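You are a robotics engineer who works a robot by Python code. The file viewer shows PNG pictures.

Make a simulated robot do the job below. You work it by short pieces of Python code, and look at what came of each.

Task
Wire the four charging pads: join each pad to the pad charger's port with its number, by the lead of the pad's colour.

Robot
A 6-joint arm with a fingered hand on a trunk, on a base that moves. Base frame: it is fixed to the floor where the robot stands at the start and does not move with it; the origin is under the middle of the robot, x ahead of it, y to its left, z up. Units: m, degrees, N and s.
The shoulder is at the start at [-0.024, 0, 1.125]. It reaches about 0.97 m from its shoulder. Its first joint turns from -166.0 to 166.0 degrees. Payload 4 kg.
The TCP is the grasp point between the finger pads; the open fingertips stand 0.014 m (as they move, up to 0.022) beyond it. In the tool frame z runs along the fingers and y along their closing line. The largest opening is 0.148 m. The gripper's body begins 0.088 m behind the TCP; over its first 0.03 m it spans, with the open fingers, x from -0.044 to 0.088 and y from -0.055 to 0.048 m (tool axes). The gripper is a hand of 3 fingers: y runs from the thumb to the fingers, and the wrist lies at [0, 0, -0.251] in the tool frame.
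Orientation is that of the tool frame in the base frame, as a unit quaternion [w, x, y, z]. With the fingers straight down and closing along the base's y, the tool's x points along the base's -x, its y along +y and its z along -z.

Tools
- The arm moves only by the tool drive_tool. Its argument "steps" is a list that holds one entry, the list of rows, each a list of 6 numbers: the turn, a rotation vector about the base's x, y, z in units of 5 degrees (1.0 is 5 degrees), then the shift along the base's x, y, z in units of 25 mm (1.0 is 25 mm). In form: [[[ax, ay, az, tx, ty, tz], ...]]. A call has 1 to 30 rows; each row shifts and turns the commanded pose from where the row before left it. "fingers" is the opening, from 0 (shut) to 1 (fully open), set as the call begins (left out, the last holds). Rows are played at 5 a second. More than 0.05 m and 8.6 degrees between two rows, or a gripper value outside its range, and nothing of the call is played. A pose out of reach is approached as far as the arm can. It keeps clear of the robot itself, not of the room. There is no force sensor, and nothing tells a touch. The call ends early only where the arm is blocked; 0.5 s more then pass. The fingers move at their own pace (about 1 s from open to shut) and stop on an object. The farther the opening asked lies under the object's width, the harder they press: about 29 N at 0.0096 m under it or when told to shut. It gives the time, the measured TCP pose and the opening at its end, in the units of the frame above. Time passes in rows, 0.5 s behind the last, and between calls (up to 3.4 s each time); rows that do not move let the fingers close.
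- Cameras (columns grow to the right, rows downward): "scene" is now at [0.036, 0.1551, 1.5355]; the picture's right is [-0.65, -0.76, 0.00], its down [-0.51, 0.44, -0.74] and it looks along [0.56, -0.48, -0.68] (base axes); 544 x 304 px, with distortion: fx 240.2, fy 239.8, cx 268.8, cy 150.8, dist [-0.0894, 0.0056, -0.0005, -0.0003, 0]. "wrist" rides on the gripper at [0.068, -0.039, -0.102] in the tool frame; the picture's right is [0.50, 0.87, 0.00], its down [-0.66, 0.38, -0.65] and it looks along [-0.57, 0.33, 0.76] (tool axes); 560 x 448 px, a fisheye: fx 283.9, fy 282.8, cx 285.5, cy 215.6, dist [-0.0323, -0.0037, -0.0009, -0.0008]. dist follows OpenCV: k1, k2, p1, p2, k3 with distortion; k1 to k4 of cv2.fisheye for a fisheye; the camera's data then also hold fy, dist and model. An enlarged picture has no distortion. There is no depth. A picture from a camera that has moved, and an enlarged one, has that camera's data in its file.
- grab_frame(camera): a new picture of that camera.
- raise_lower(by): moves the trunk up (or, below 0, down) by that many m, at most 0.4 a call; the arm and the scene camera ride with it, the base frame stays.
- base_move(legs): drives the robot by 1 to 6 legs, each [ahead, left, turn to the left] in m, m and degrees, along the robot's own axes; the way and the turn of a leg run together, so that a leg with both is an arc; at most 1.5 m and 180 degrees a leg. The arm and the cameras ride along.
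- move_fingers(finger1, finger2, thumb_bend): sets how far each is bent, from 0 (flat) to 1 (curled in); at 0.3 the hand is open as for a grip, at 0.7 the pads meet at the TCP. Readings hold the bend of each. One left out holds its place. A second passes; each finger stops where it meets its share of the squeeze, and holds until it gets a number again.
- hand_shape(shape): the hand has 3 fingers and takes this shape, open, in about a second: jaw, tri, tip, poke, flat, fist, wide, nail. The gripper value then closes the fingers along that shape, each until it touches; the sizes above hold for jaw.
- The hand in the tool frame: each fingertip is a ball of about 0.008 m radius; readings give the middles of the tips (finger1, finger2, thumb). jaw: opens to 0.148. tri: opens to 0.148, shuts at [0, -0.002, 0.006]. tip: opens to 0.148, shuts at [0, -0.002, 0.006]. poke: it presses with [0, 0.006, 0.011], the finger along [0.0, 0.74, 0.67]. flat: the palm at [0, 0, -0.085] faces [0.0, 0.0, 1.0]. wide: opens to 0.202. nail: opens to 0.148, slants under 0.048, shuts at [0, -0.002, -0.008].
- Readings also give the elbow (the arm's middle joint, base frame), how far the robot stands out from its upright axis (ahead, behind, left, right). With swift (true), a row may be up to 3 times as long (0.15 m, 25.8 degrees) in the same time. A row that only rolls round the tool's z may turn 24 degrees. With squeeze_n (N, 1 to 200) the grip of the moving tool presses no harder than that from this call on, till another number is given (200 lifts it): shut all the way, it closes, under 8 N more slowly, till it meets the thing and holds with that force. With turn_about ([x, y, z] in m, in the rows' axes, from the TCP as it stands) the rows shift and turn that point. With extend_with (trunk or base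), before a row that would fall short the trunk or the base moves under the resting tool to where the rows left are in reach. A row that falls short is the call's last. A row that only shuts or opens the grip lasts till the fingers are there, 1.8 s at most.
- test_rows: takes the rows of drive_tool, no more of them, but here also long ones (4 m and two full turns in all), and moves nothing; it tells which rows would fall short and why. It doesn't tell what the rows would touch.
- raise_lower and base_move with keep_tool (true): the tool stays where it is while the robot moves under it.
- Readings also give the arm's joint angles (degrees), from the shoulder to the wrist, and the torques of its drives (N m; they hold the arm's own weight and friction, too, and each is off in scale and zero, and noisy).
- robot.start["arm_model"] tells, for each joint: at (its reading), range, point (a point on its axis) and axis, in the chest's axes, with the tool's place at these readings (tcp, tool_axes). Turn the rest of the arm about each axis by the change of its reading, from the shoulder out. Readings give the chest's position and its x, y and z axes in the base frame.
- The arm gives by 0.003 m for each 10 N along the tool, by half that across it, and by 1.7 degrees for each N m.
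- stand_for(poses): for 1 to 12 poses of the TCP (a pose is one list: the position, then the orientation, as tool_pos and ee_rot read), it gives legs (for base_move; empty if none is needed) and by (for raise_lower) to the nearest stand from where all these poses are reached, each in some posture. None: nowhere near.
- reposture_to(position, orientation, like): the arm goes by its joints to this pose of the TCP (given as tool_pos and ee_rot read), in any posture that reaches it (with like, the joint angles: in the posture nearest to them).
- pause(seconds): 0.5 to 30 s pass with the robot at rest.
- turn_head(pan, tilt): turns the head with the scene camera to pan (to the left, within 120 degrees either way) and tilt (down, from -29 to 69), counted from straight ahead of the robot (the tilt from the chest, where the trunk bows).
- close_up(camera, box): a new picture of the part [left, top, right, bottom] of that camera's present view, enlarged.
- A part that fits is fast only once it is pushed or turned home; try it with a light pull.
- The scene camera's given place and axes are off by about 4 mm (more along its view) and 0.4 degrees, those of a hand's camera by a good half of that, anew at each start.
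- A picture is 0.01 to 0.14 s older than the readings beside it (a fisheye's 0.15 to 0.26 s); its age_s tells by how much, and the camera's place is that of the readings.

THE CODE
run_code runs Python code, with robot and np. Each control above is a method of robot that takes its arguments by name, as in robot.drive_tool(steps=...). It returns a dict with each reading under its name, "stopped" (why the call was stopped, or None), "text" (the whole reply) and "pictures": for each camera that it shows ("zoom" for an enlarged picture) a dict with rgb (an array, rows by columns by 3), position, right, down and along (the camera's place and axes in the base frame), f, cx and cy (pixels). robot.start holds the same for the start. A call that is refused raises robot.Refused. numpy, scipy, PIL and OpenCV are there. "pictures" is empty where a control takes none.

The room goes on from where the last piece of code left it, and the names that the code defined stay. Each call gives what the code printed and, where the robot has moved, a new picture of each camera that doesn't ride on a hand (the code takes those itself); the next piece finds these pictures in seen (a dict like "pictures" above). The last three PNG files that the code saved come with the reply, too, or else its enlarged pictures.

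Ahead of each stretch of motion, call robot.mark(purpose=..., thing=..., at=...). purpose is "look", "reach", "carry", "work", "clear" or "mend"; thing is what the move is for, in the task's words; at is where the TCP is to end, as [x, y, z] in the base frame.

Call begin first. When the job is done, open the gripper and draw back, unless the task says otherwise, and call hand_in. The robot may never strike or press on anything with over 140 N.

Request:
begin()

```text
The code runs in /workdir/runs/start0.
t: 0.0
tool_pos: [0.3907, -0.1062, 1.0803]
ee_rot: [0.0, -0.001, 1.0, 0.0]
width: 0.1478
shape: jaw
bend: [0.3, 0.3, 0.3]
fingertips: [[0.0714, 0.0415, 0.0051], [-0.0704, 0.0403, 0.0064], [0.0, -0.0823, 0.0056]]
joint angles: [15.4, 4.8, 0.0, 110.1, 2.4, 57.8, -106.6]
joint torques: [1.81, -12.86, 0.28, -6.47, -0.03, -0.24, -0.06]
elbow: [0.0908, -0.0178, 1.4817]
trunk travel left (down, up): [-0.275, 0.042]
robot x, y, heading: [-0.0004, 0.0024, 0.0]
stands out: [0.474, 0.278, 0.361, 0.26]
chest position: [-0.0544, -0.0009, 1.1301]
chest axes: [[0.9912, 0.0, -0.1322], [0.0, 1.0, 0.0], [0.1322, 0.0, 0.9912]]
head pan, tilt: [-40.7, 42.6]
at 0 s; pictures: scene
```

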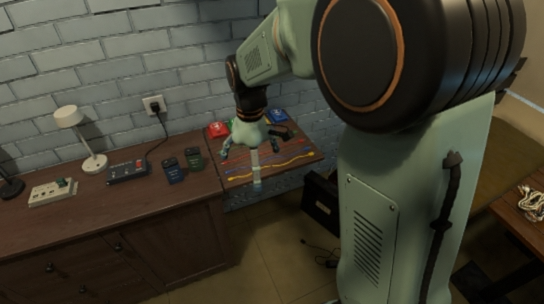

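```python
import numpy as np, cv2
from PIL import Image
print({k:v for k,v in robot.start.items() if k not in('pictures','text')})
def save(p,name):
    Image.fromarray(p['rgb']).save(name)
r=robot.grab_frame(camera='wrist')
print(r['text'])
pw=r['pictures']['wrist']
print({k:v for k,v in pw.items() if k!='rgb'})
save(pw,'w0.png')
r=robot.close_up(camera='scene',box=[190,90,340,200])
pz=r['pictures']['zoom'];print({k:v for k,v in pz.items() if k!='rgb'}, pz['rgb'].shape)
save(pz,'z0.png')
r=robot.close_up(camera='scene',box=[10,80,220,220])
save(r['pictures']['zoom'],'z1.png')
```

```text
{'stopped': None, 't': 0.0, 'tool_pos': [0.3907, -0.1062, 1.0803], 'ee_rot': [0.0, -0.001, 1.0, 0.0], 'width': 0.1478, 'shape': 'jaw', 'bend': [0.3, 0.3, 0.3], 'fingertips': [[0.0714, 0.0415, 0.0051], [-0.0704, 0.0403, 0.0064], [0.0, -0.0823, 0.0056]], 'joint angles': [15.4, 4.8, 0.0, 110.1, 2.4, 57.8, -106.6], 'joint torques': [1.81, -12.86, 0.28, -6.47, -0.03, -0.24, -0.06], 'elbow': [0.0908, -0.0178, 1.4817], 'trunk travel left (down, up)': [-0.275, 0.042], 'robot x, y, heading': [-0.0004, 0.0024, 0.0], 'stands out': [0.474, 0.278, 0.361, 0.26], 'chest position': [-0.0544, -0.0009, 1.1301], 'chest axes': [[0.9912, 0.0, -0.1322], [0.0, 1.0, 0.0], [0.1322, 0.0, 0.9912]], 'head pan, tilt': [-40.7, 42.6], 'arm_model': {'at': [15.44, 4.83, 0.0, 110.07, 2.39, 57.79, -106.58], 'range': [[-164.0, 164.0], [-84.0, 118.0], [0.0, 0.0], [2.0, 147.0], [-164.0, 164.0], [-115.0, 115.0], [-172.0, 172.0]], 'point': [[0.03, 0.0, -0.1675], [0.03, 0.0, 0.0], [0.0391, -0.0025, 0.1119], [0.0969, -0.0185, 0.3699], [0.209, -0.0494, 0.3578], [0.4145, -0.1062, 0.2589], [0.4238, -0.1062, 0.1895]], 'axis': [[0.0, 0.0, -1.0], [0.2662, 0.9639, 0.0], [0.0, 0.0, 0.0], [0.2662, 0.9639, 0.0], [0.8743, -0.2414, -0.421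], [0.2828, 0.9584, 0.0378], [0.1324, 0.0, -0.9912]], 'slides': [False, False, False, False, False, False, False], 'tcp': [0.4477, -0.1062, 0.0104], 'tool_axes': [[-0.9912, -0.0001, -0.1324], [-0.0001, 1.0, 0.0], [0.1324, 0.0, -0.9912]]}}
taken
{'position': array([ 0.3231, -0.1456,  1.182 ]), 'right': array([-4.990e-01,  8.667e-01,  2.000e-04]), 'down': array([0.6561, 0.3775, 0.6535]), 'along': array([ 0.5662,  0.3262, -0.7569]), 'f': 283.9, 'cx': 285.5, 'cy': 215.6, 'fy': 282.8, 'dist': array([-0.0323, -0.0037, -0.0009, -0.0008]), 'model': 'fisheye', 'age_s': 0.198}
{'position': array([0.036 , 0.1551, 1.5355]), 'right': array([-0.6528, -0.7576,  0.    ]), 'down': array([-0.5132,  0.4422, -0.7355]), 'along': array([ 0.5572, -0.4801, -0.6775]), 'f': 659.5, 'cx': 282.6, 'cy': 169.7, 'age_s': 0.114} (307, 544, 3)
at 0 s; pictures: w0.png, z0.png, z1.png
```

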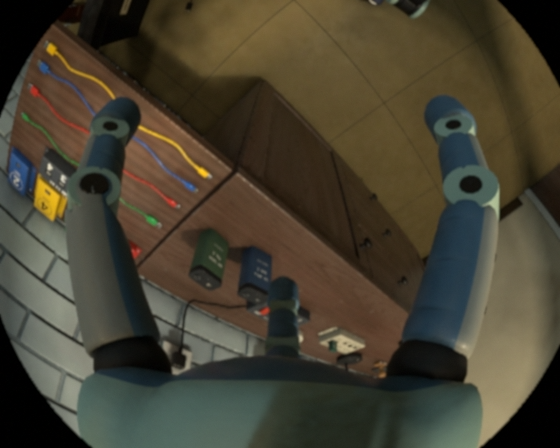

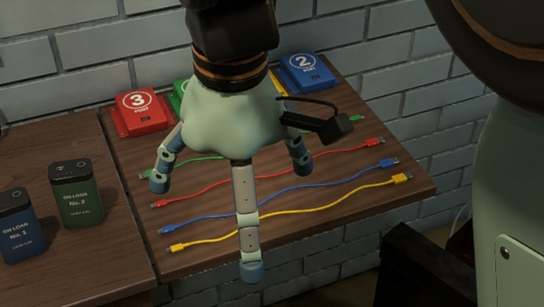

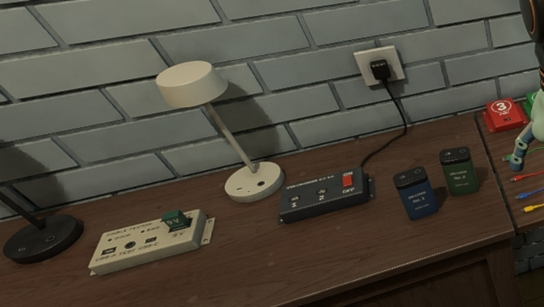

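```python
r=robot.close_up(camera='wrist',box=[0,20,240,270])
pz=r['pictures']['zoom'];print({k:v for k,v in pz.items() if k!='rgb'}, pz['rgb'].shape)
save(pz,'z0.png')
r=robot.close_up(camera='scene',box=[200,100,290,152])
save(r['pictures']['zoom'],'z1.png')
r=robot.close_up(camera='scene',box=[215,135,325,195])
save(r['pictures']['zoom'],'z2.png')
```

```text
{'position': array([ 0.3231, -0.1456,  1.182 ]), 'right': array([-4.990e-01,  8.667e-01,  2.000e-04]), 'down': array([0.6561, 0.3775, 0.6535]), 'along': array([ 0.5662,  0.3262, -0.7569]), 'f': 225.0, 'cx': 482.2, 'cy': 482.2, 'age_s': 0.198} (560, 560, 3)
at 0 s; pictures: z0.png, z1.png, z2.png
```

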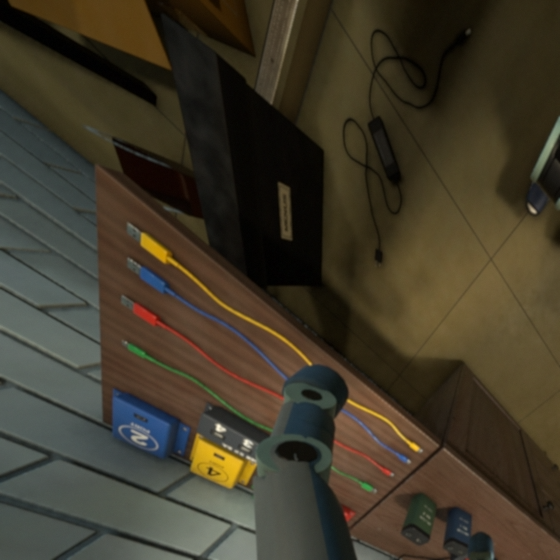

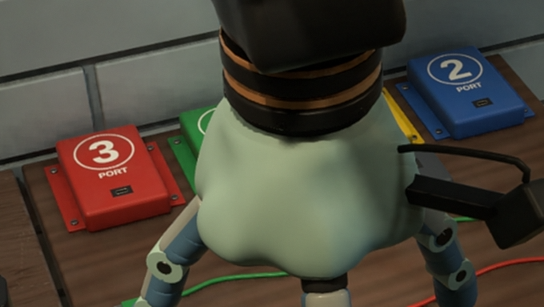

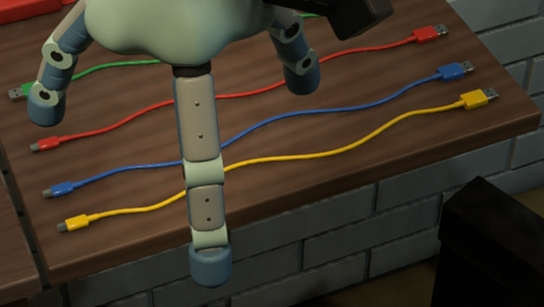

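```python
from scipy.spatial.transform import Rotation as Rot
def ray(p,u,v):
    f=p['f'];fy=p.get('fy',f)
    if 'dist' in p and p.get('dist') is not None:
        K=np.array([[f,0,p['cx']],[0,fy,p['cy']],[0,0,1.]])
        pts=np.array([[[u,v]]],float)
        if p.get('model')=='fisheye': x,y=cv2.fisheye.undistortPoints(pts,K,np.array(p['dist'],float))[0,0]
        else: x,y=cv2.undistortPoints(pts,K,np.array(p['dist'],float))[0,0]
    else: x,y=(u-p['cx'])/f,(v-p['cy'])/fy
    d=x*np.array(p['right'])+y*np.array(p['down'])+np.array(p['along'])
    return np.array(p['position'],float),d/np.linalg.norm(d)
def proj(p,X):
    X=np.atleast_2d(X)-np.array(p['position'])
    c=np.stack([X@p['right'],X@p['down'],X@p['along']],1)
    f=p['f'];fy=p.get('fy',f)
    K=np.array([[f,0,p['cx']],[0,fy,p['cy']],[0,0,1.]])
    if 'dist' in p and p.get('dist') is not None:
        if p.get('model')=='fisheye':
            return cv2.fisheye.projectPoints(c[None],np.zeros(3),np.zeros(3),K,np.array(p['dist'],float))[0][0]
        return cv2.projectPoints(c,np.zeros(3),np.zeros(3),K,np.array(p['dist'],float))[0][:,0]
    return np.stack([f*c[:,0]/c[:,2]+p['cx'],fy*c[:,1]/c[:,2]+p['cy']],1)
def onz(p,u,v,z):
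    o,d=ray(p,u,v);return o+d*(z-o[2])/d[2]
def tri(obs):
    A=np.zeros((3,3));b=np.zeros(3);R=[ray(*o) for o in obs]
    for o,d in R:
        M=np.eye(3)-np.outer(d,d);A+=M;b+=M@o
    X=np.linalg.solve(A,b)
    return X,[float(np.linalg.norm(np.cross(X-o,d))) for o,d in R]
def zoom(cam,box,name=None):
    p=robot.close_up(camera=cam,box=[float(b) for b in box])['pictures']['zoom']
    if name: save(p,name)
    return p
np.set_printoptions(precision=4,suppress=True)
W0=pz
S2=zoom('scene',[215,135,325,195]);S1=zoom('scene',[200,100,290,152]);S0=zoom('scene',[190,90,340,200])
for n,a,b in [('yA',(153,248),(474,99)),('yC',(412,442),(77,222)),('bA',(150,278),(451,71)),('bC',(400,456),(63,190)),('rA',(146,314),(425,35)),('rC',(385,470),(50,145)),('corner',(97,166),(541,116))]:
    print(n,tri([(W0,*a),(S2,*b)]))
print('pad2',tri([(W0,137,438),(S1,454,70)]))
```

```text
yA (array([ 0.4533, -0.4287,  0.8762]), [0.0005891789468200782, 0.0005891789468200677])
yC (array([ 0.6178, -0.1487,  0.7769]), [0.012035157723858252, 0.012035157723858112])
bA (array([ 0.4696, -0.4142,  0.903 ]), [0.000553593822810796, 0.0005535938228108682])
bC (array([ 0.6677, -0.1624,  0.7679]), [0.00823685316901557, 0.008236853169015549])
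rA (array([ 0.4964, -0.4093,  0.9231]), [0.002920443645455918, 0.0029204436454558806])
rC (array([ 0.7213, -0.1823,  0.7696]), [0.007153863400436373, 0.007153863400436416])
corner (array([ 0.4233, -0.4851,  0.8437]), [0.0009561547931084299, 0.0009561547931081294])
pad2 (array([ 0.9011, -0.6541,  0.7586]), [0.007067820146683911, 0.0070678201466839435])
at 0 s; pictures: 008_zoom.png, 009_zoom.png, 010_zoom.png
```

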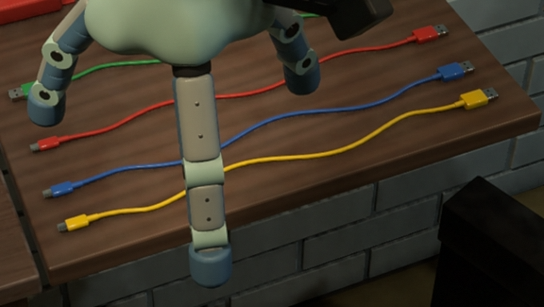

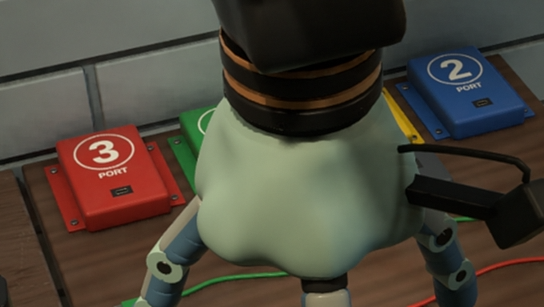

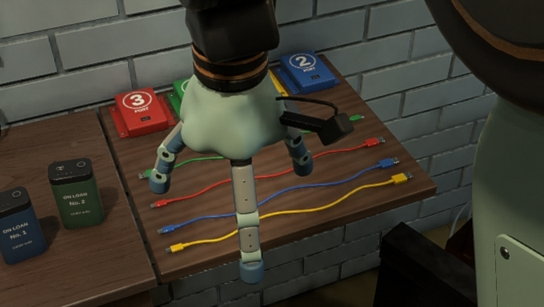

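```python
W1=zoom('wrist',[120,140,400,390],'a.png')
S3=zoom('scene',[90,120,260,220],'b.png')
```

```text
at 0 s; pictures: a.png, b.png
```

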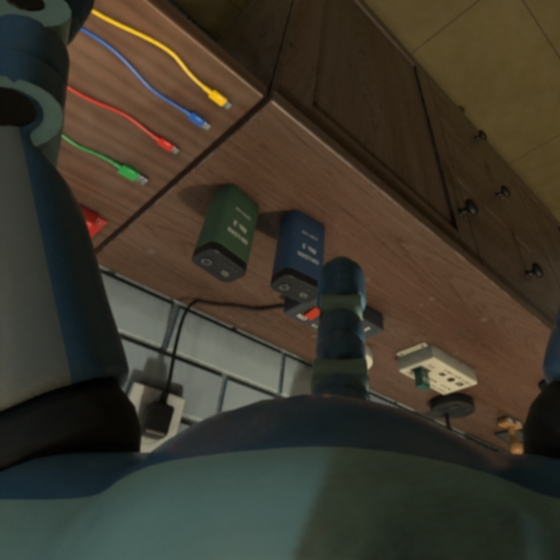

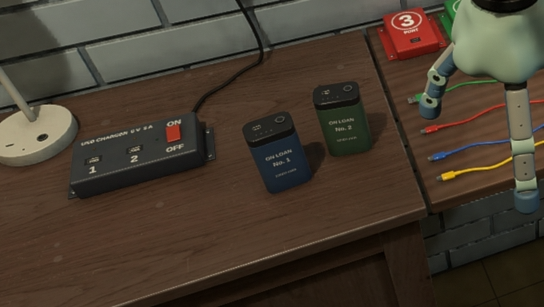

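```python
for n,a,b in [('switch',(312,314),(173,132)),('deskcorner',(272,93),(426,209)),('yC',(218,98),(447,176)),('bC',(197,120),(437,157)),('rC',(166,146),(430,131)),('deskback',(100,266),(365,29)),('green top',(219,263),(336,95))]:
    print(n,tri([(W1,*a),(S3,*b)]))
for z in (0.75,0.78,0.8):
    print(z,[onz(S2,*q,z) for q in [(474,99),(77,222),(541,116)]],onz(W0,153,248,z),onz(W0,412,442,z))
```

```text
switch (array([0.9075, 0.1247, 0.8249]), [0.007915888979477351, 0.007915888979477703])
deskcorner (array([ 0.584 , -0.0905,  0.7838]), [0.011118806496861972, 0.011118806496862053])
yC (array([ 0.6126, -0.1414,  0.7899]), [0.008363137337515062, 0.008363137337514903])
bC (array([ 0.6601, -0.1536,  0.7803]), [0.007997969554705782, 0.007997969554705584])
rC (array([ 0.7182, -0.1762,  0.7761]), [0.005850285312789377, 0.005850285312789571])
deskback (array([ 0.9547, -0.2025,  0.8172]), [0.00813733065433765, 0.008137330654337352])
green top (array([ 0.7667, -0.0682,  0.8808]), [0.006211809486127491, 0.006211809486127562])
0.75 [array([ 0.5328, -0.5396,  0.75  ]), array([ 0.6539, -0.1598,  0.75  ]), array([ 0.4751, -0.5704,  0.75  ])] [ 0.5074 -0.5468  0.75  ] [ 0.6221 -0.1514  0.75  ]
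0.78 [array([ 0.5138, -0.5131,  0.78  ]), array([ 0.6303, -0.1478,  0.78  ]), array([ 0.4583, -0.5427,  0.78  ])] [ 0.4946 -0.5189  0.78  ] [ 0.6013 -0.151   0.78  ]
0.8 [array([ 0.5012, -0.4954,  0.8   ]), array([ 0.6146, -0.1398,  0.8   ]), array([ 0.4472, -0.5242,  0.8   ])] [ 0.4861 -0.5003  0.8   ] [ 0.5875 -0.1507  0.8   ]
at 0 s; pictures: none, as the robot has not moved
```

```python
zoom('wrist',[60,80,170,210],'a.png')
zoom('scene',[212,135,272,200],'b.png')
zoom('wrist',[230,260,340,370],'c.png')
```

```text
at 0 s; pictures: a.png, b.png, c.png
```

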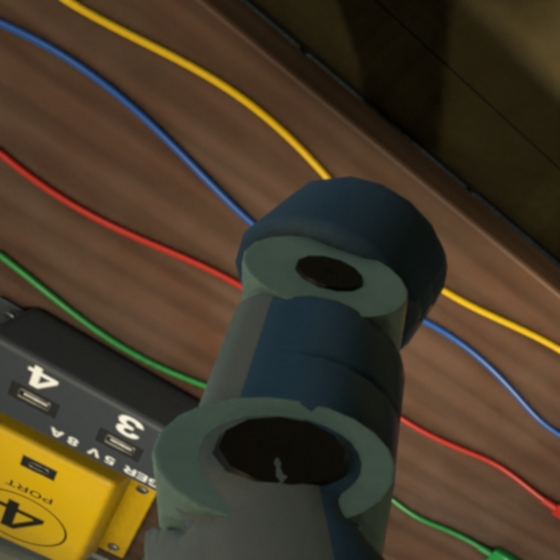

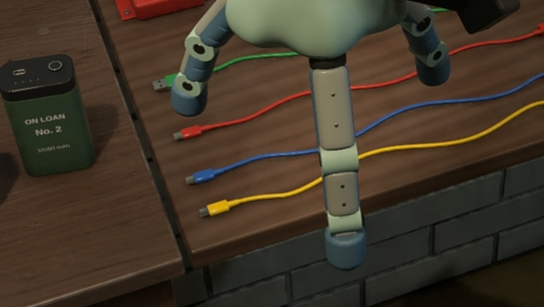

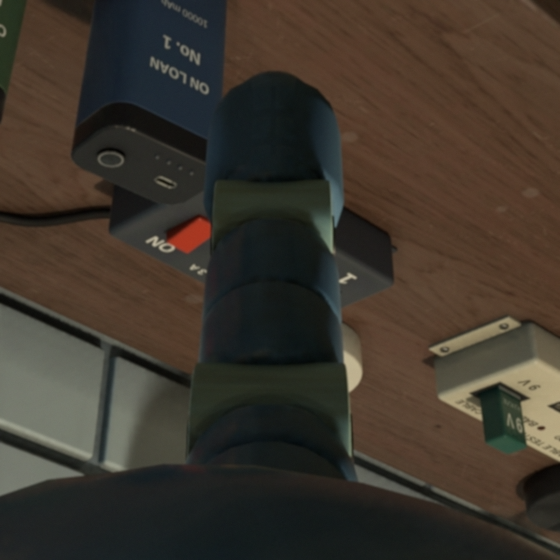

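```python
S=robot.grab_frame(camera='scene')['pictures']['scene']
F=zoom('scene',[200,160,400,304],'a.png')
for n,q in [('case near bottom L',(303,212)),('case bottom R',(338,240)),('brick',(330,264)),('plug end',(302,242)),('cabinet foot',(234,268)),('cab foot 2',(160,296))]:
    print(n,onz(S,*q,0.0))
W=robot.grab_frame(camera='wrist')['pictures']['wrist']
for n,q in [('case',(323,150)),('case2',(322,285)),('brick',(385,150)),('end1',(379,257)),('end2',(467,33)),('loop',(345,135)),('wheel',(533,208)),('cabfoot',(463,362))]:
    print(n,onz(W0,*q,0.0))
G=zoom('wrist',[150,0,480,200],'b.png')
for n,q in [('FL',(165,282)),('FR',(436,190)),('BR',(322,55)),('BL',(100,108))]:
    print(n,onz(S0,*q,0.78))
```

```text
case near bottom L [ 0.6231 -0.6865  0.    ]
case bottom R [ 0.3088 -0.7033  0.    ]
brick [ 0.2393 -0.5335  0.    ]
plug end [ 0.4627 -0.5086  0.    ]
cabinet foot [ 0.6186 -0.0593  0.    ]
cab foot 2 [0.7588 0.3777 0.    ]
case [ 0.2892 -0.7252  0.    ]
case2 [ 0.631  -0.6982  0.    ]
brick [ 0.1948 -0.5613  0.    ]
end1 [ 0.439  -0.5218  0.    ]
end2 [-0.0839 -0.4242  0.    ]
loop [ 0.2281 -0.6711  0.    ]
wheel [ 0.0598 -0.0985  0.    ]
cabfoot [ 0.5991 -0.0916  0.    ]
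FL [ 0.5877 -0.0987  0.78  ]
FR [ 0.4564 -0.5384  0.78  ]
BR [ 0.8711 -0.6728  0.78  ]
BL [ 1.0115 -0.2318  0.78  ]
at 0 s; pictures: a.png, b.png
```

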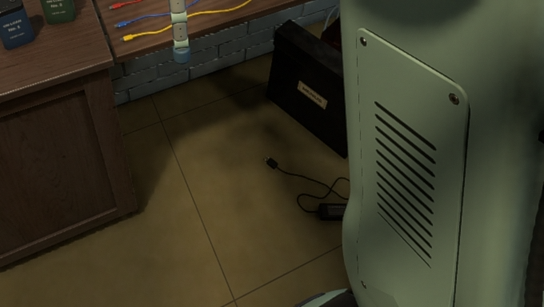

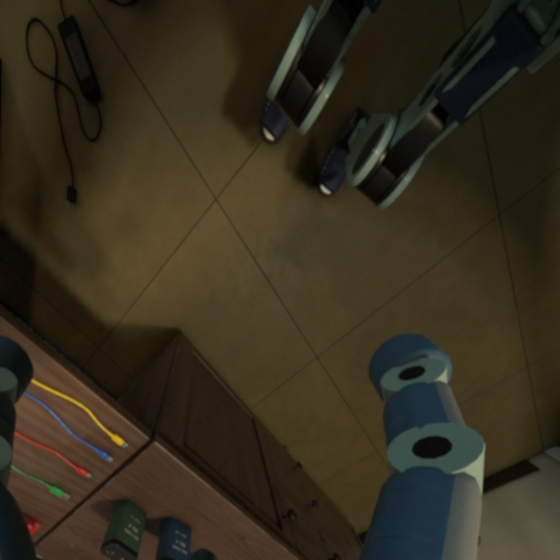

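```python
robot.mark(purpose='reach',thing='leads on the table with the charging pads',at=[0.525,-0.43,1.08])
r=robot.base_move(legs=[[0.21,-0.186,-17.0]])
print(r['text'])
robot.mark(purpose='look',thing='pads, pad charger and leads',at=r['tool_pos'])
r=robot.turn_head(pan=-12,tilt=48)
print(r['text'])
W=robot.grab_frame(camera='wrist')['pictures']['wrist'];save(W,'w.png')
```

```text
t: 2.4
tool_pos: [0.5178, -0.4276, 1.0805]
ee_rot: [0.002, 0.15, 0.989, -0.001]
width: 0.1478
shape: jaw
bend: [0.3, 0.3, 0.3]
fingertips: [[0.0714, 0.0415, 0.0051], [-0.0704, 0.0403, 0.0064], [0.0, -0.0823, 0.0056]]
joint angles: [15.4, 4.8, 0.0, 110.1, 2.4, 57.8, -106.6]
joint torques: [1.6, -12.76, 0.41, -6.32, -0.14, -0.29, -0.05]
elbow: [0.2562, -0.2532, 1.4816]
trunk travel left (down, up): [-0.275, 0.042]
robot x, y, heading: [0.1772, -0.2094, -17.1]
stands out: [0.473, 0.278, 0.362, 0.26]
chest position: [0.1242, -0.195, 1.1295]
chest axes: [[0.9471, -0.2928, -0.1316], [0.2953, 0.9554, -0.0007], [0.1259, -0.0382, 0.9913]]
head pan, tilt: [-40.7, 42.6]
t: 3.7
tool_pos: [0.5187, -0.4288, 1.0805]
ee_rot: [0.001, 0.15, 0.989, -0.001]
width: 0.1478
shape: jaw
bend: [0.3, 0.3, 0.3]
fingertips: [[0.0714, 0.0415, 0.0051], [-0.0704, 0.0403, 0.0064], [0.0, -0.0823, 0.0056]]
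joint angles: [15.4, 4.8, 0.0, 110.1, 2.4, 57.8, -106.6]
joint torques: [1.39, -13.42, 0.11, -6.21, -0.06, -0.2, -0.09]
elbow: [0.2588, -0.2568, 1.4816]
trunk travel left (down, up): [-0.275, 0.042]
robot x, y, heading: [0.1775, -0.2099, -17.1]
stands out: [0.474, 0.278, 0.349, 0.26]
chest position: [0.1242, -0.1957, 1.1294]
chest axes: [[0.947, -0.2928, -0.1322], [0.2954, 0.9554, 0.0], [0.1263, -0.0391, 0.9912]]
head pan, tilt: [-12.1, 48.1]
at 4 s; pictures: scene, w.png
```

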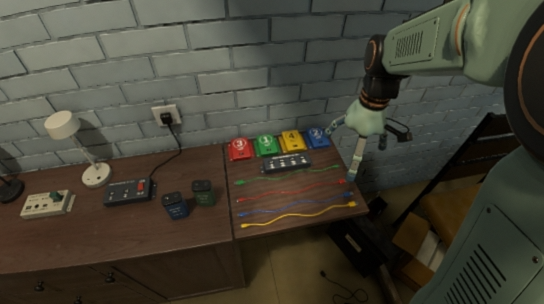

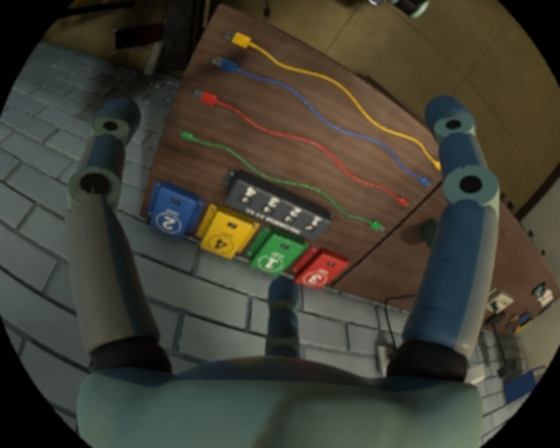

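```python
R1=r
A1=zoom('scene',[222,120,372,240],'a.png')
B1=zoom('wrist',[215,160,345,250],'b.png')
C1=zoom('scene',[250,140,322,182],'c.png')
```

```text
at 4 s; pictures: a.png, b.png, c.png
```

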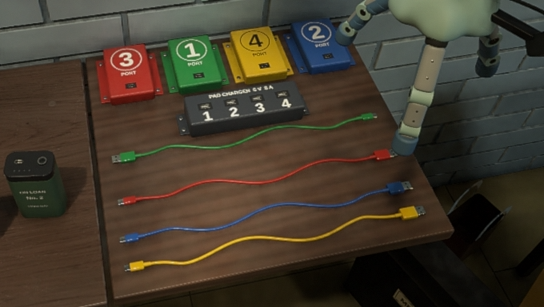

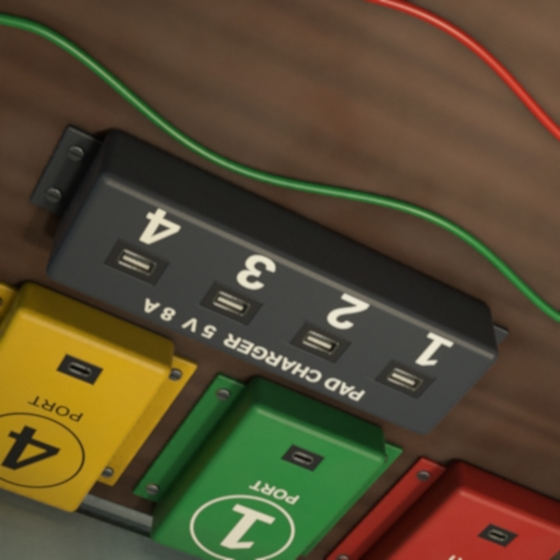

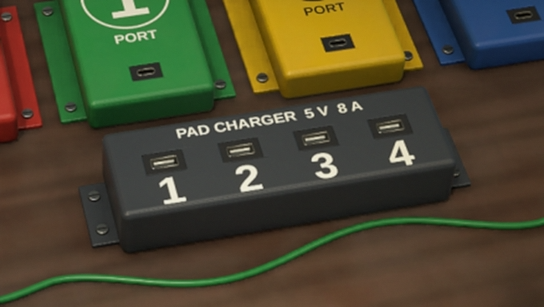

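```python
def big(p,name,k=2):
    Image.fromarray(p['rgb']).resize((p['rgb'].shape[1]*k,p['rgb'].shape[0]*k),Image.BICUBIC).save(name)
B2=zoom('wrist',[232,180,287,220]);big(B2,'a.png')
B3=zoom('wrist',[185,20,275,110]);big(B3,'b.png')
C2=zoom('scene',[264,152,308,172]);big(C2,'c.png')
print(B2['f'],B3['f'],C2['f'])
```

```text
2089.1 1092.3 2957.6
at 4 s; pictures: a.png, b.png, c.png
```

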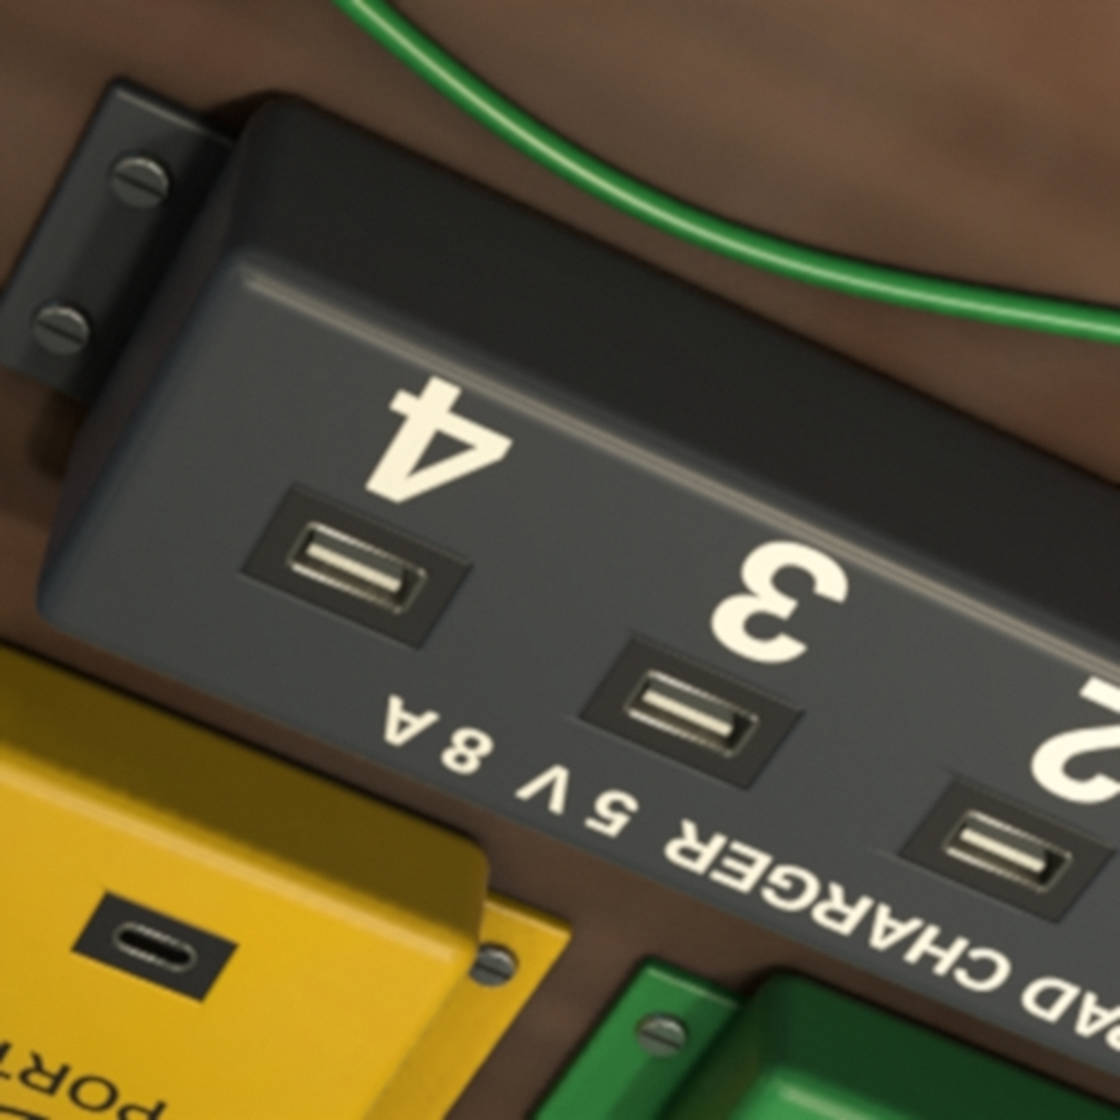

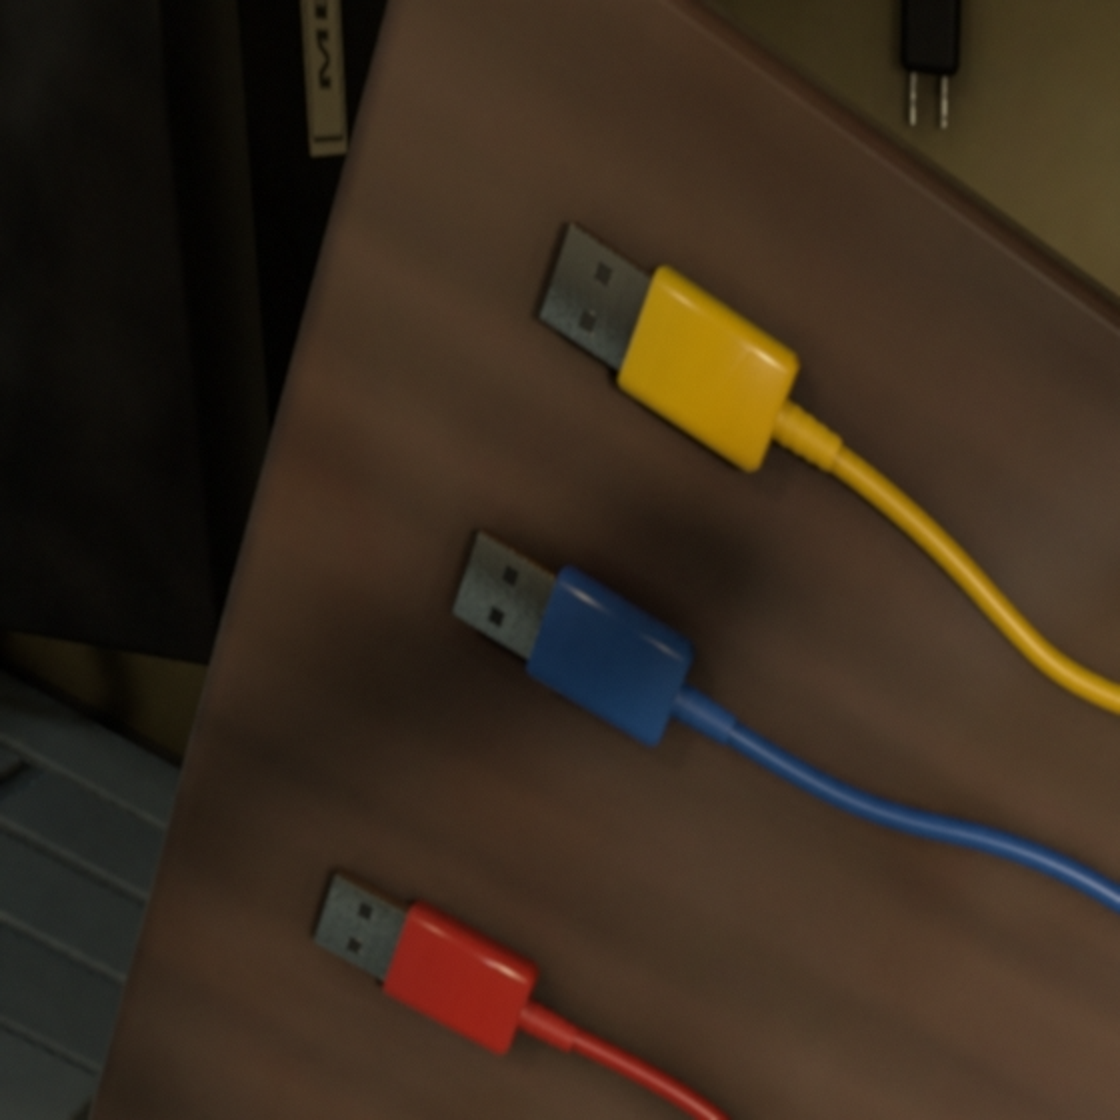

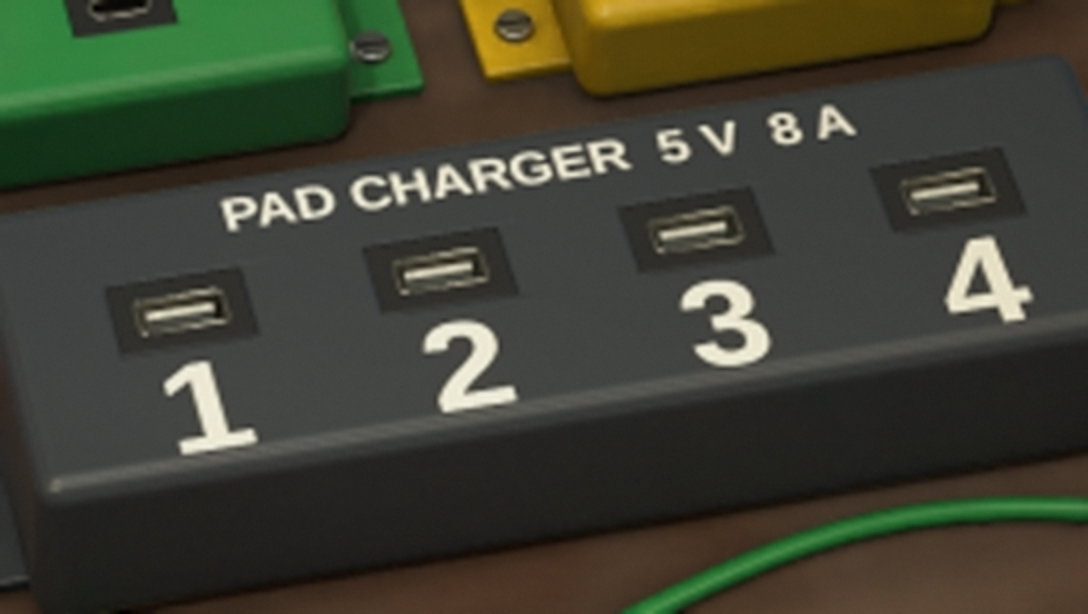

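```python
def tile(ims,name,cols=None,gain=1.0):
    ims=[np.clip(255*(np.asarray(i['rgb'] if isinstance(i,dict) else i)/255.)**(1/gain),0,255).astype(np.uint8) for i in ims]
    cols=cols or len(ims);h=max(i.shape[0] for i in ims);w=max(i.shape[1] for i in ims)
    rows=(len(ims)+cols-1)//cols
    out=np.zeros((rows*h,cols*w,3),np.uint8)
    for k,i in enumerate(ims): out[(k//cols)*h:(k//cols)*h+i.shape[0],(k%cols)*w:(k%cols)*w+i.shape[1]]=i
    Image.fromarray(out).save(name)
def zc(cam,u,v,h):
    return zoom(cam,[u-h,v-h*(0.56 if cam=='scene' else 1),u+h,v+h*(0.56 if cam=='scene' else 1)])
ZA=[zc('wrist',238,39,17),zc('wrist',223,64,17),zc('wrist',205,97,17),zc('wrist',378,227,17)]
tile(ZA,'a.png',2,1.5)
ZS=[zc('scene',257,164,14),zc('scene',337,179,14),zc('scene',333,172,14),zc('scene',329,163,14),zc('scene',257,175,14),zc('scene',259,193,14)]
tile(ZS,'b.png',2,1.5)
ZC=[zc('wrist',188,136,17),zc('wrist',403,202,17),zc('wrist',424,182,17),zc('wrist',248,204,12)]
tile(ZC,'c.png',2,1.5)
```

```text
at 4 s; pictures: a.png, b.png, c.png
```

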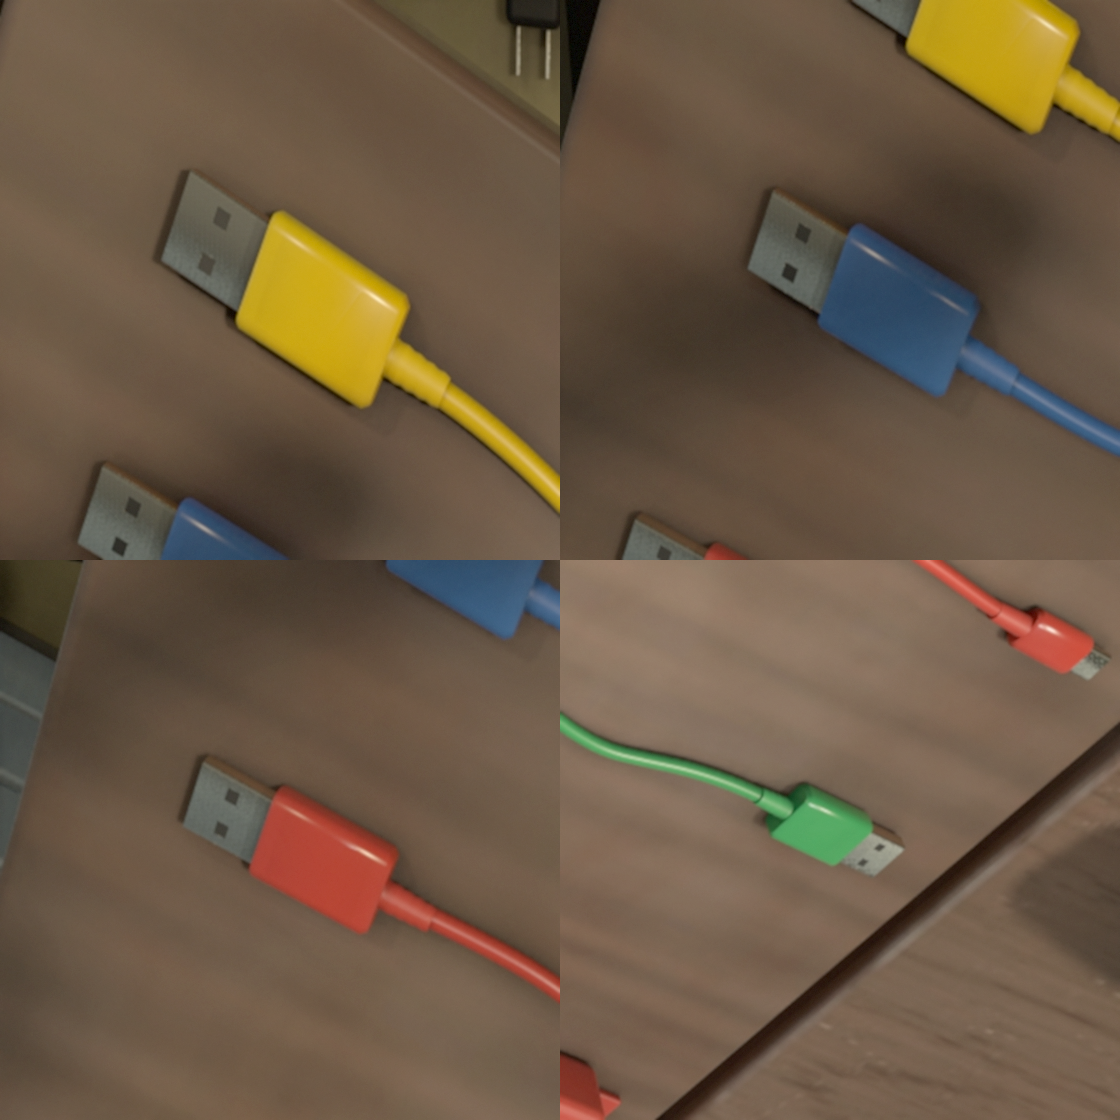

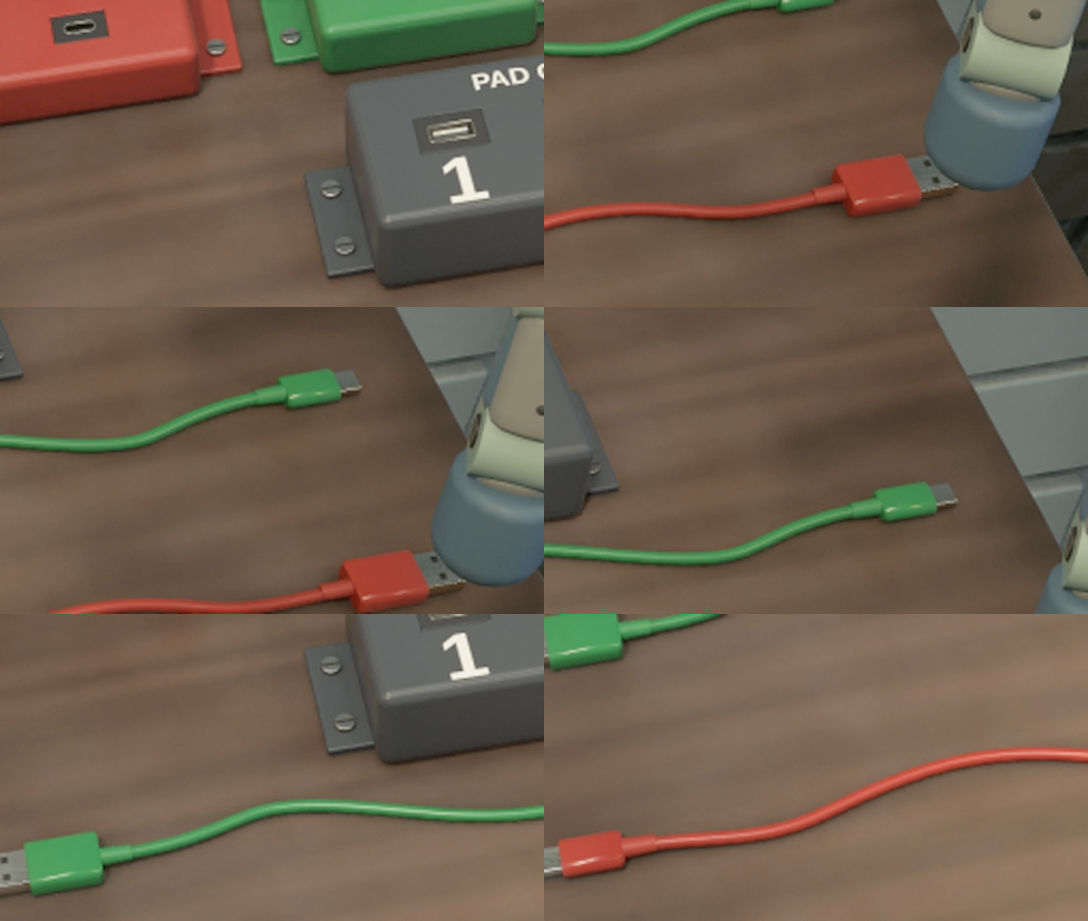

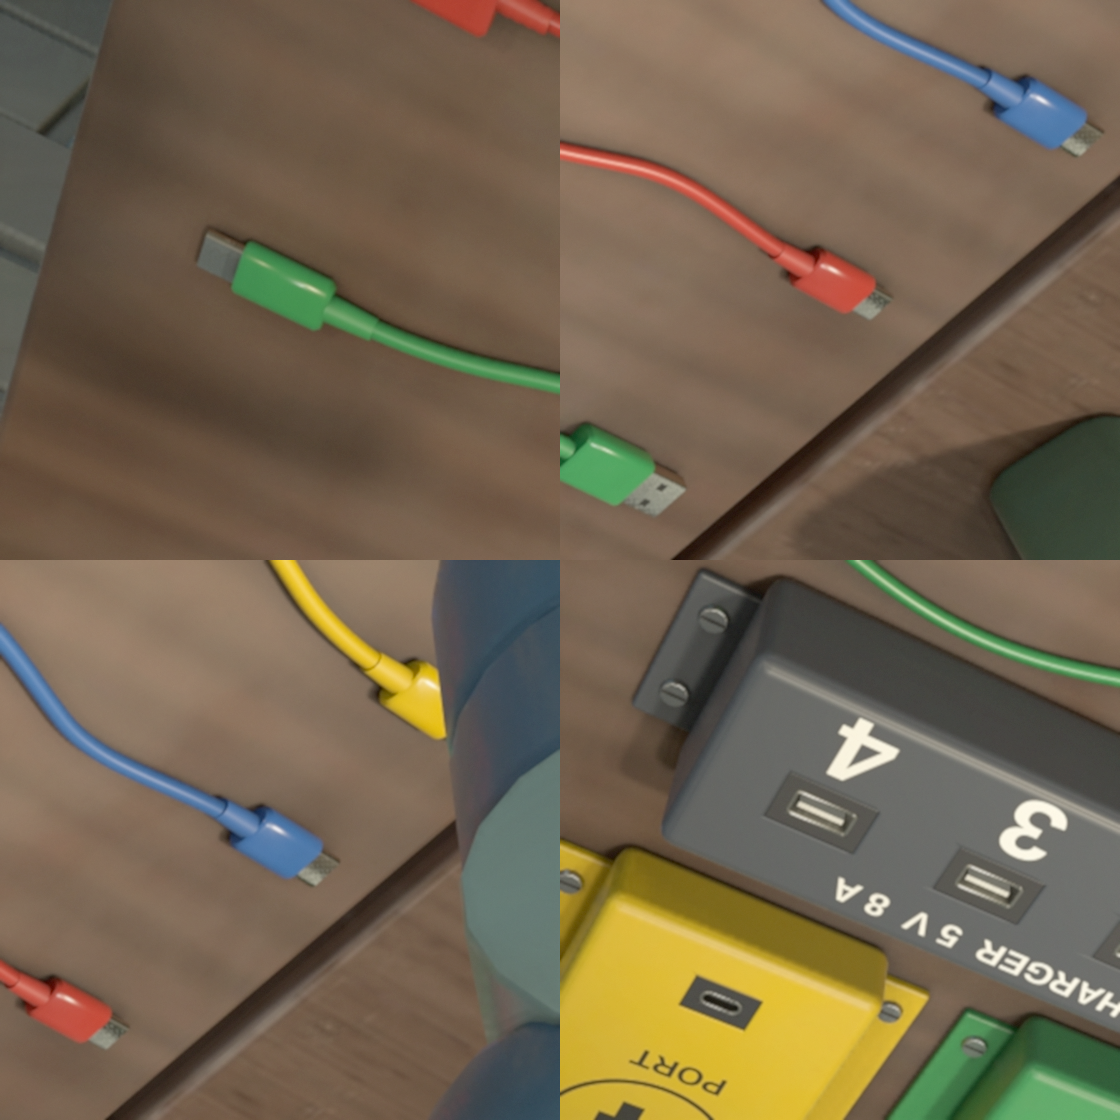

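```python
def h2(q): return ((q[0]+.5)/2-.5,(q[1]+.5)/2-.5)
pb4=[(294,482),(471,565),(422,648),(241,572)];pc4=[(1027,215),(889,234),(869,165),(1003,147)]
pb3=[(633,631),(804,712),(749,791),(579,716)];pc3=[(775,253),(637,272),(618,205),(752,186)]
for a,b in list(zip(pb4,pc4))+list(zip(pb3,pc3)):
    print(tri([(B2,*h2(a)),(C2,*h2(b))]))
print('screw',tri([(B2,*h2((492,965))),(C2,*h2((513,25)))]), tri([(B2,*h2((662,1035))),(C2,*h2((370,46)))]))
print('red A body corners')
print(tri([(ZA[2],281,228),(ZS[1],920-544,203)]))
print(tri([(ZA[2],367,372),(ZS[1],836-544,166)]))
print('greenC tip',tri([(ZC[0],203,248),(ZS[3],953-544,492-307)]))
print(W['position'],C2['position'])
zt=0.78
for z in (0.78,0.79):
    P=[onz(ZA[0],*q,z) for q in [(191,172),(162,258),(236,310),(268,223),(276,209),(233,322),(367,409),(412,300),(393,358),(445,392)]]
    d=lambda i,j: round(1000*np.linalg.norm(P[i]-P[j]),1)
    print('A shell w',d(0,1),'len',d(1,2),d(0,3),'body w',d(4,5),d(6,7),'len',d(5,6),d(4,7),'relief',d(8,9))
    P=[onz(ZC[0],*q,z) for q in [(209,231),(196,263),(233,280),(245,243),(248,241),(231,290),(320,331),(337,281),(328,311),(376,330)]]
    print('C shell w',d(0,1),'len',d(1,2),d(0,3),'body w',d(4,5),d(6,7),'len',d(5,6),d(4,7),'relief',d(8,9))
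```

```text
(array([ 0.7277, -0.4571,  0.8169]), [0.005649902393031326, 0.00564990239303138])
(array([ 0.7355, -0.4365,  0.8161]), [0.005726598517198653, 0.005726598517198736])
(array([ 0.7472, -0.4403,  0.8181]), [0.005997789733158163, 0.00599778973315816])
(array([ 0.7408, -0.4614,  0.8175]), [0.005575007314741609, 0.0055750073147415044])
(array([ 0.7391, -0.4175,  0.8185]), [0.005959425660274709, 0.005959425660274704])
(array([ 0.746 , -0.3964,  0.819 ]), [0.005969673149005632, 0.00596967314900556])
(array([ 0.7582, -0.4005,  0.82  ]), [0.005985835686915307, 0.005985835686915109])
(array([ 0.7521, -0.4214,  0.8191]), [0.005841921025019598, 0.0058419210250195116])
screw (array([ 0.8238, -0.4234,  0.7862]), [0.005757238969182716, 0.005757238969182943]) (array([ 0.8306, -0.3995,  0.7871]), [0.005867196430045791, 0.00586719643004611])
red A body corners
(array([ 0.5727, -0.5358,  0.7902]), [0.0066260863809705665, 0.006626086380970516])
(array([ 0.593 , -0.5197,  0.794 ]), [0.006885927692285614, 0.0068859276922858224])
greenC tip (array([ 0.6504, -0.5755,  0.7832]), [0.006278710100409509, 0.0062787101004095295])
[ 0.4412 -0.447   1.1825] [ 0.2815 -0.0427  1.5278]
A shell w 12.0 len 12.2 12.3 body w 16.3 16.4 len 22.7 22.5 relief 9.0
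C shell w 7.9 len 7.4 6.9 body w 11.8 12.2 len 18.2 17.8 relief 9.8
A shell w 11.7 len 11.9 12.0 body w 15.9 16.0 len 22.1 22.0 relief 8.8
C shell w 7.7 len 7.2 6.8 body w 11.5 11.9 len 17.7 17.4 relief 9.5
at 4 s; pictures: none, as the robot has not moved
```

```python
H0=zoom('scene',[315,90,420,190],'h0.png')
Wf0=W
robot.mark(purpose='reach',thing='plug of the first lead',at=R1['tool_pos'])
r=robot.move_fingers(finger1=0.58,finger2=0.58,thumb_bend=0.9)
print(r['text']);R2=r
H1=zoom('scene',[315,90,420,190])
Wf1=robot.grab_frame(camera='wrist')['pictures']['wrist']
big(H0,'a.png');big(H1,'b.png');big(Wf1,'c.png')
```

```text
t: 4.9
tool_pos: [0.5188, -0.4288, 1.0805]
ee_rot: [0.001, 0.15, 0.989, -0.001]
width: 0.0241
shape: fingers
bend: [0.53, 0.53, 0.73]
fingertips: [[0.0344, 0.0196, 0.0087], [-0.0339, 0.0199, 0.01], [0.0001, 0.004, -0.004]]
joint angles: [15.4, 4.8, 0.0, 110.1, 2.4, 57.8, -106.6]
joint torques: [1.6, -12.73, 0.32, -6.02, -0.11, -0.19, -0.08]
elbow: [0.2588, -0.2568, 1.4816]
trunk travel left (down, up): [-0.275, 0.042]
robot x, y, heading: [0.1775, -0.2099, -17.1]
stands out: [0.456, 0.278, 0.349, 0.26]
chest position: [0.1242, -0.1957, 1.1294]
chest axes: [[0.947, -0.2928, -0.1322], [0.2954, 0.9554, 0.0], [0.1263, -0.0391, 0.9912]]
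head pan, tilt: [-12.1, 48.1]
at 5 s; pictures: scene, a.png, b.png, c.png
```

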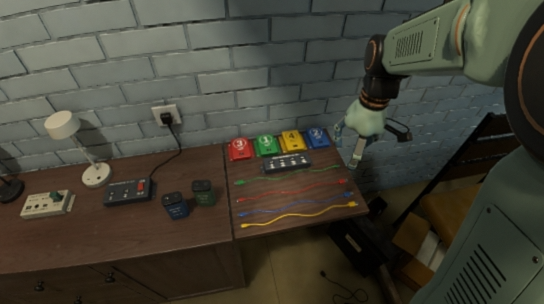

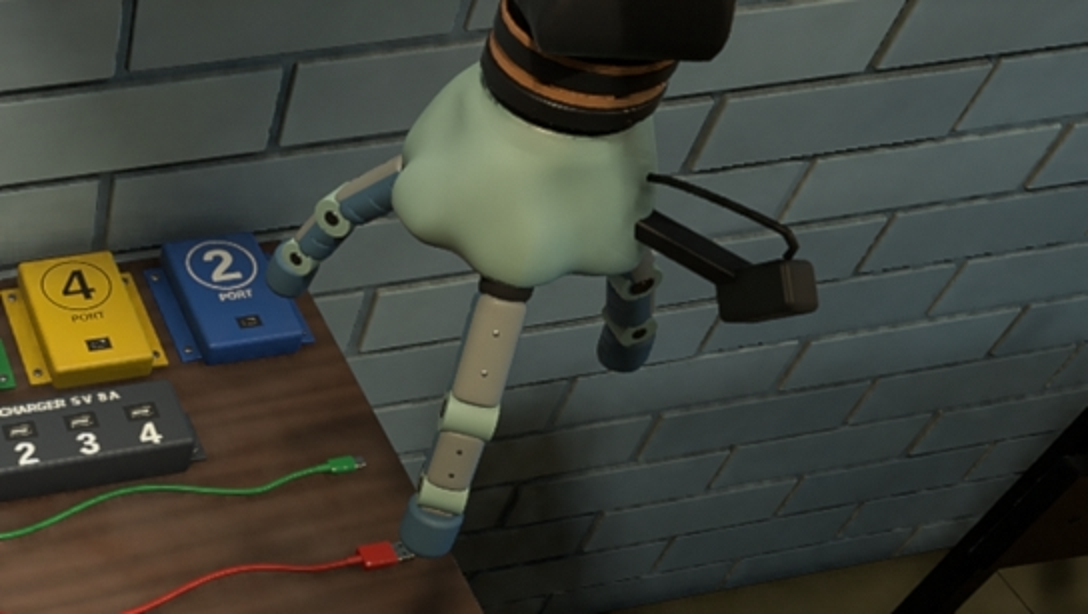

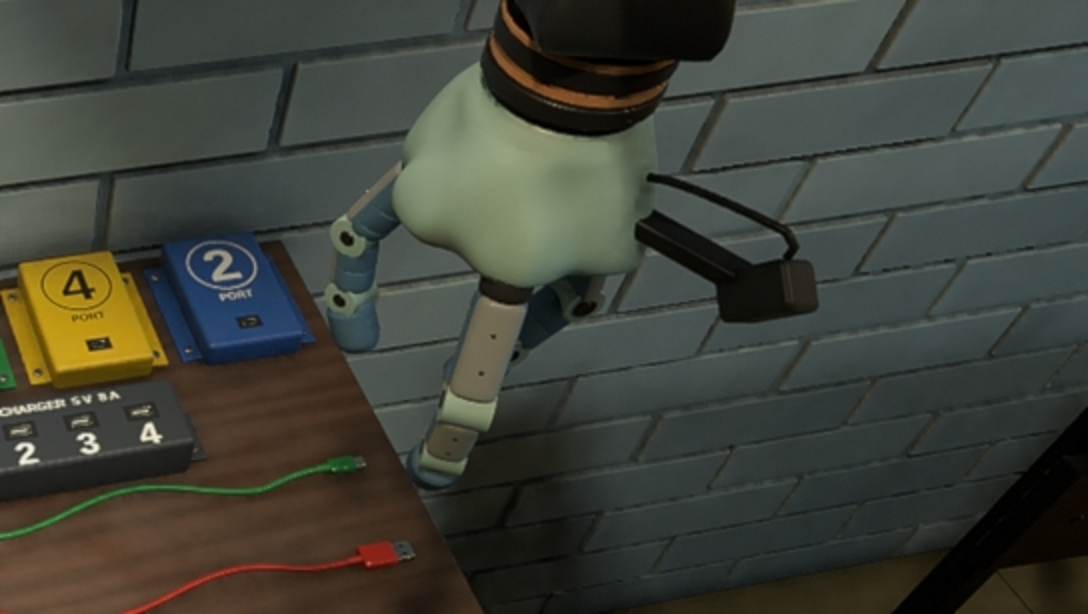

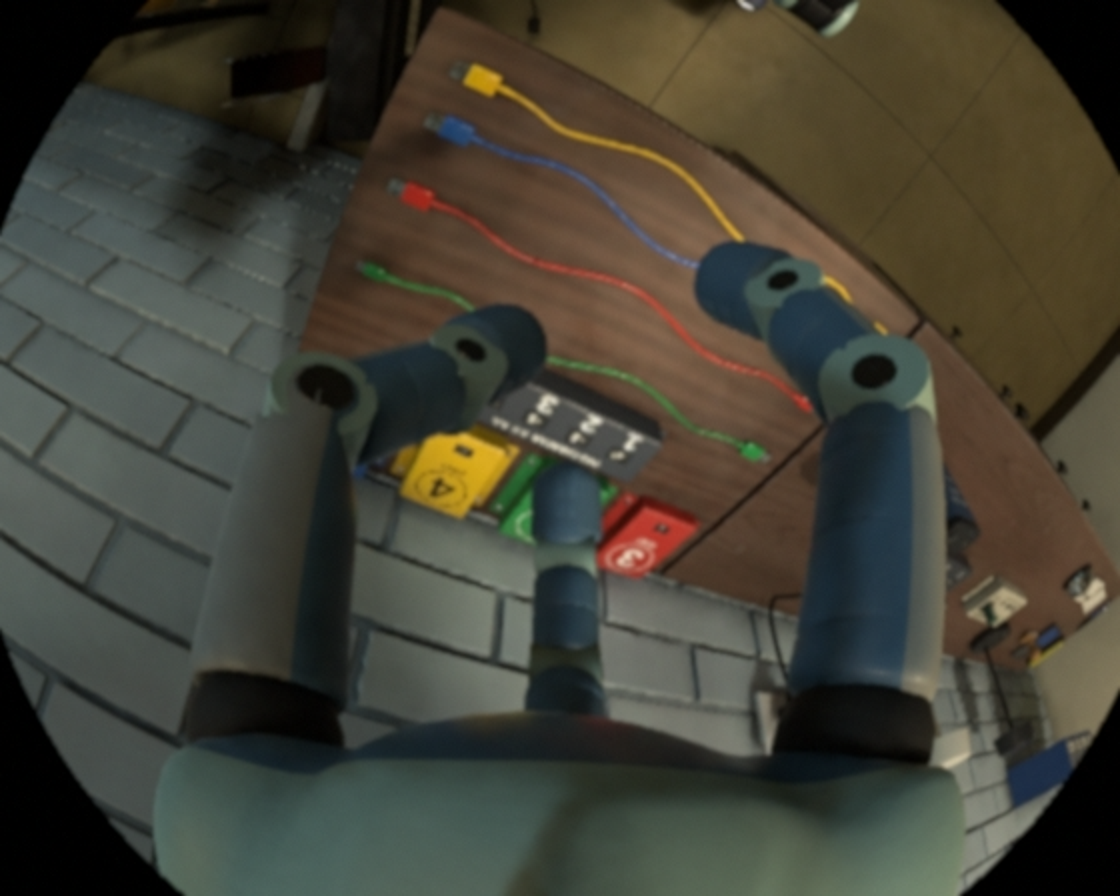

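```python
r=robot.grab_frame(camera='wrist');print(r.keys(),r['text'])
Wf2=r['pictures']['wrist']
H2=zoom('scene',[325,110,385,175])
big(Wf2,'a.png');big(H2,'b.png')
F2=zoom('wrist',[130,100,480,330]);big(F2,'c.png')
```

```text
dict_keys(['stopped', 'text', 'taken', 'pictures']) taken
at 5 s; pictures: a.png, b.png, c.png
```

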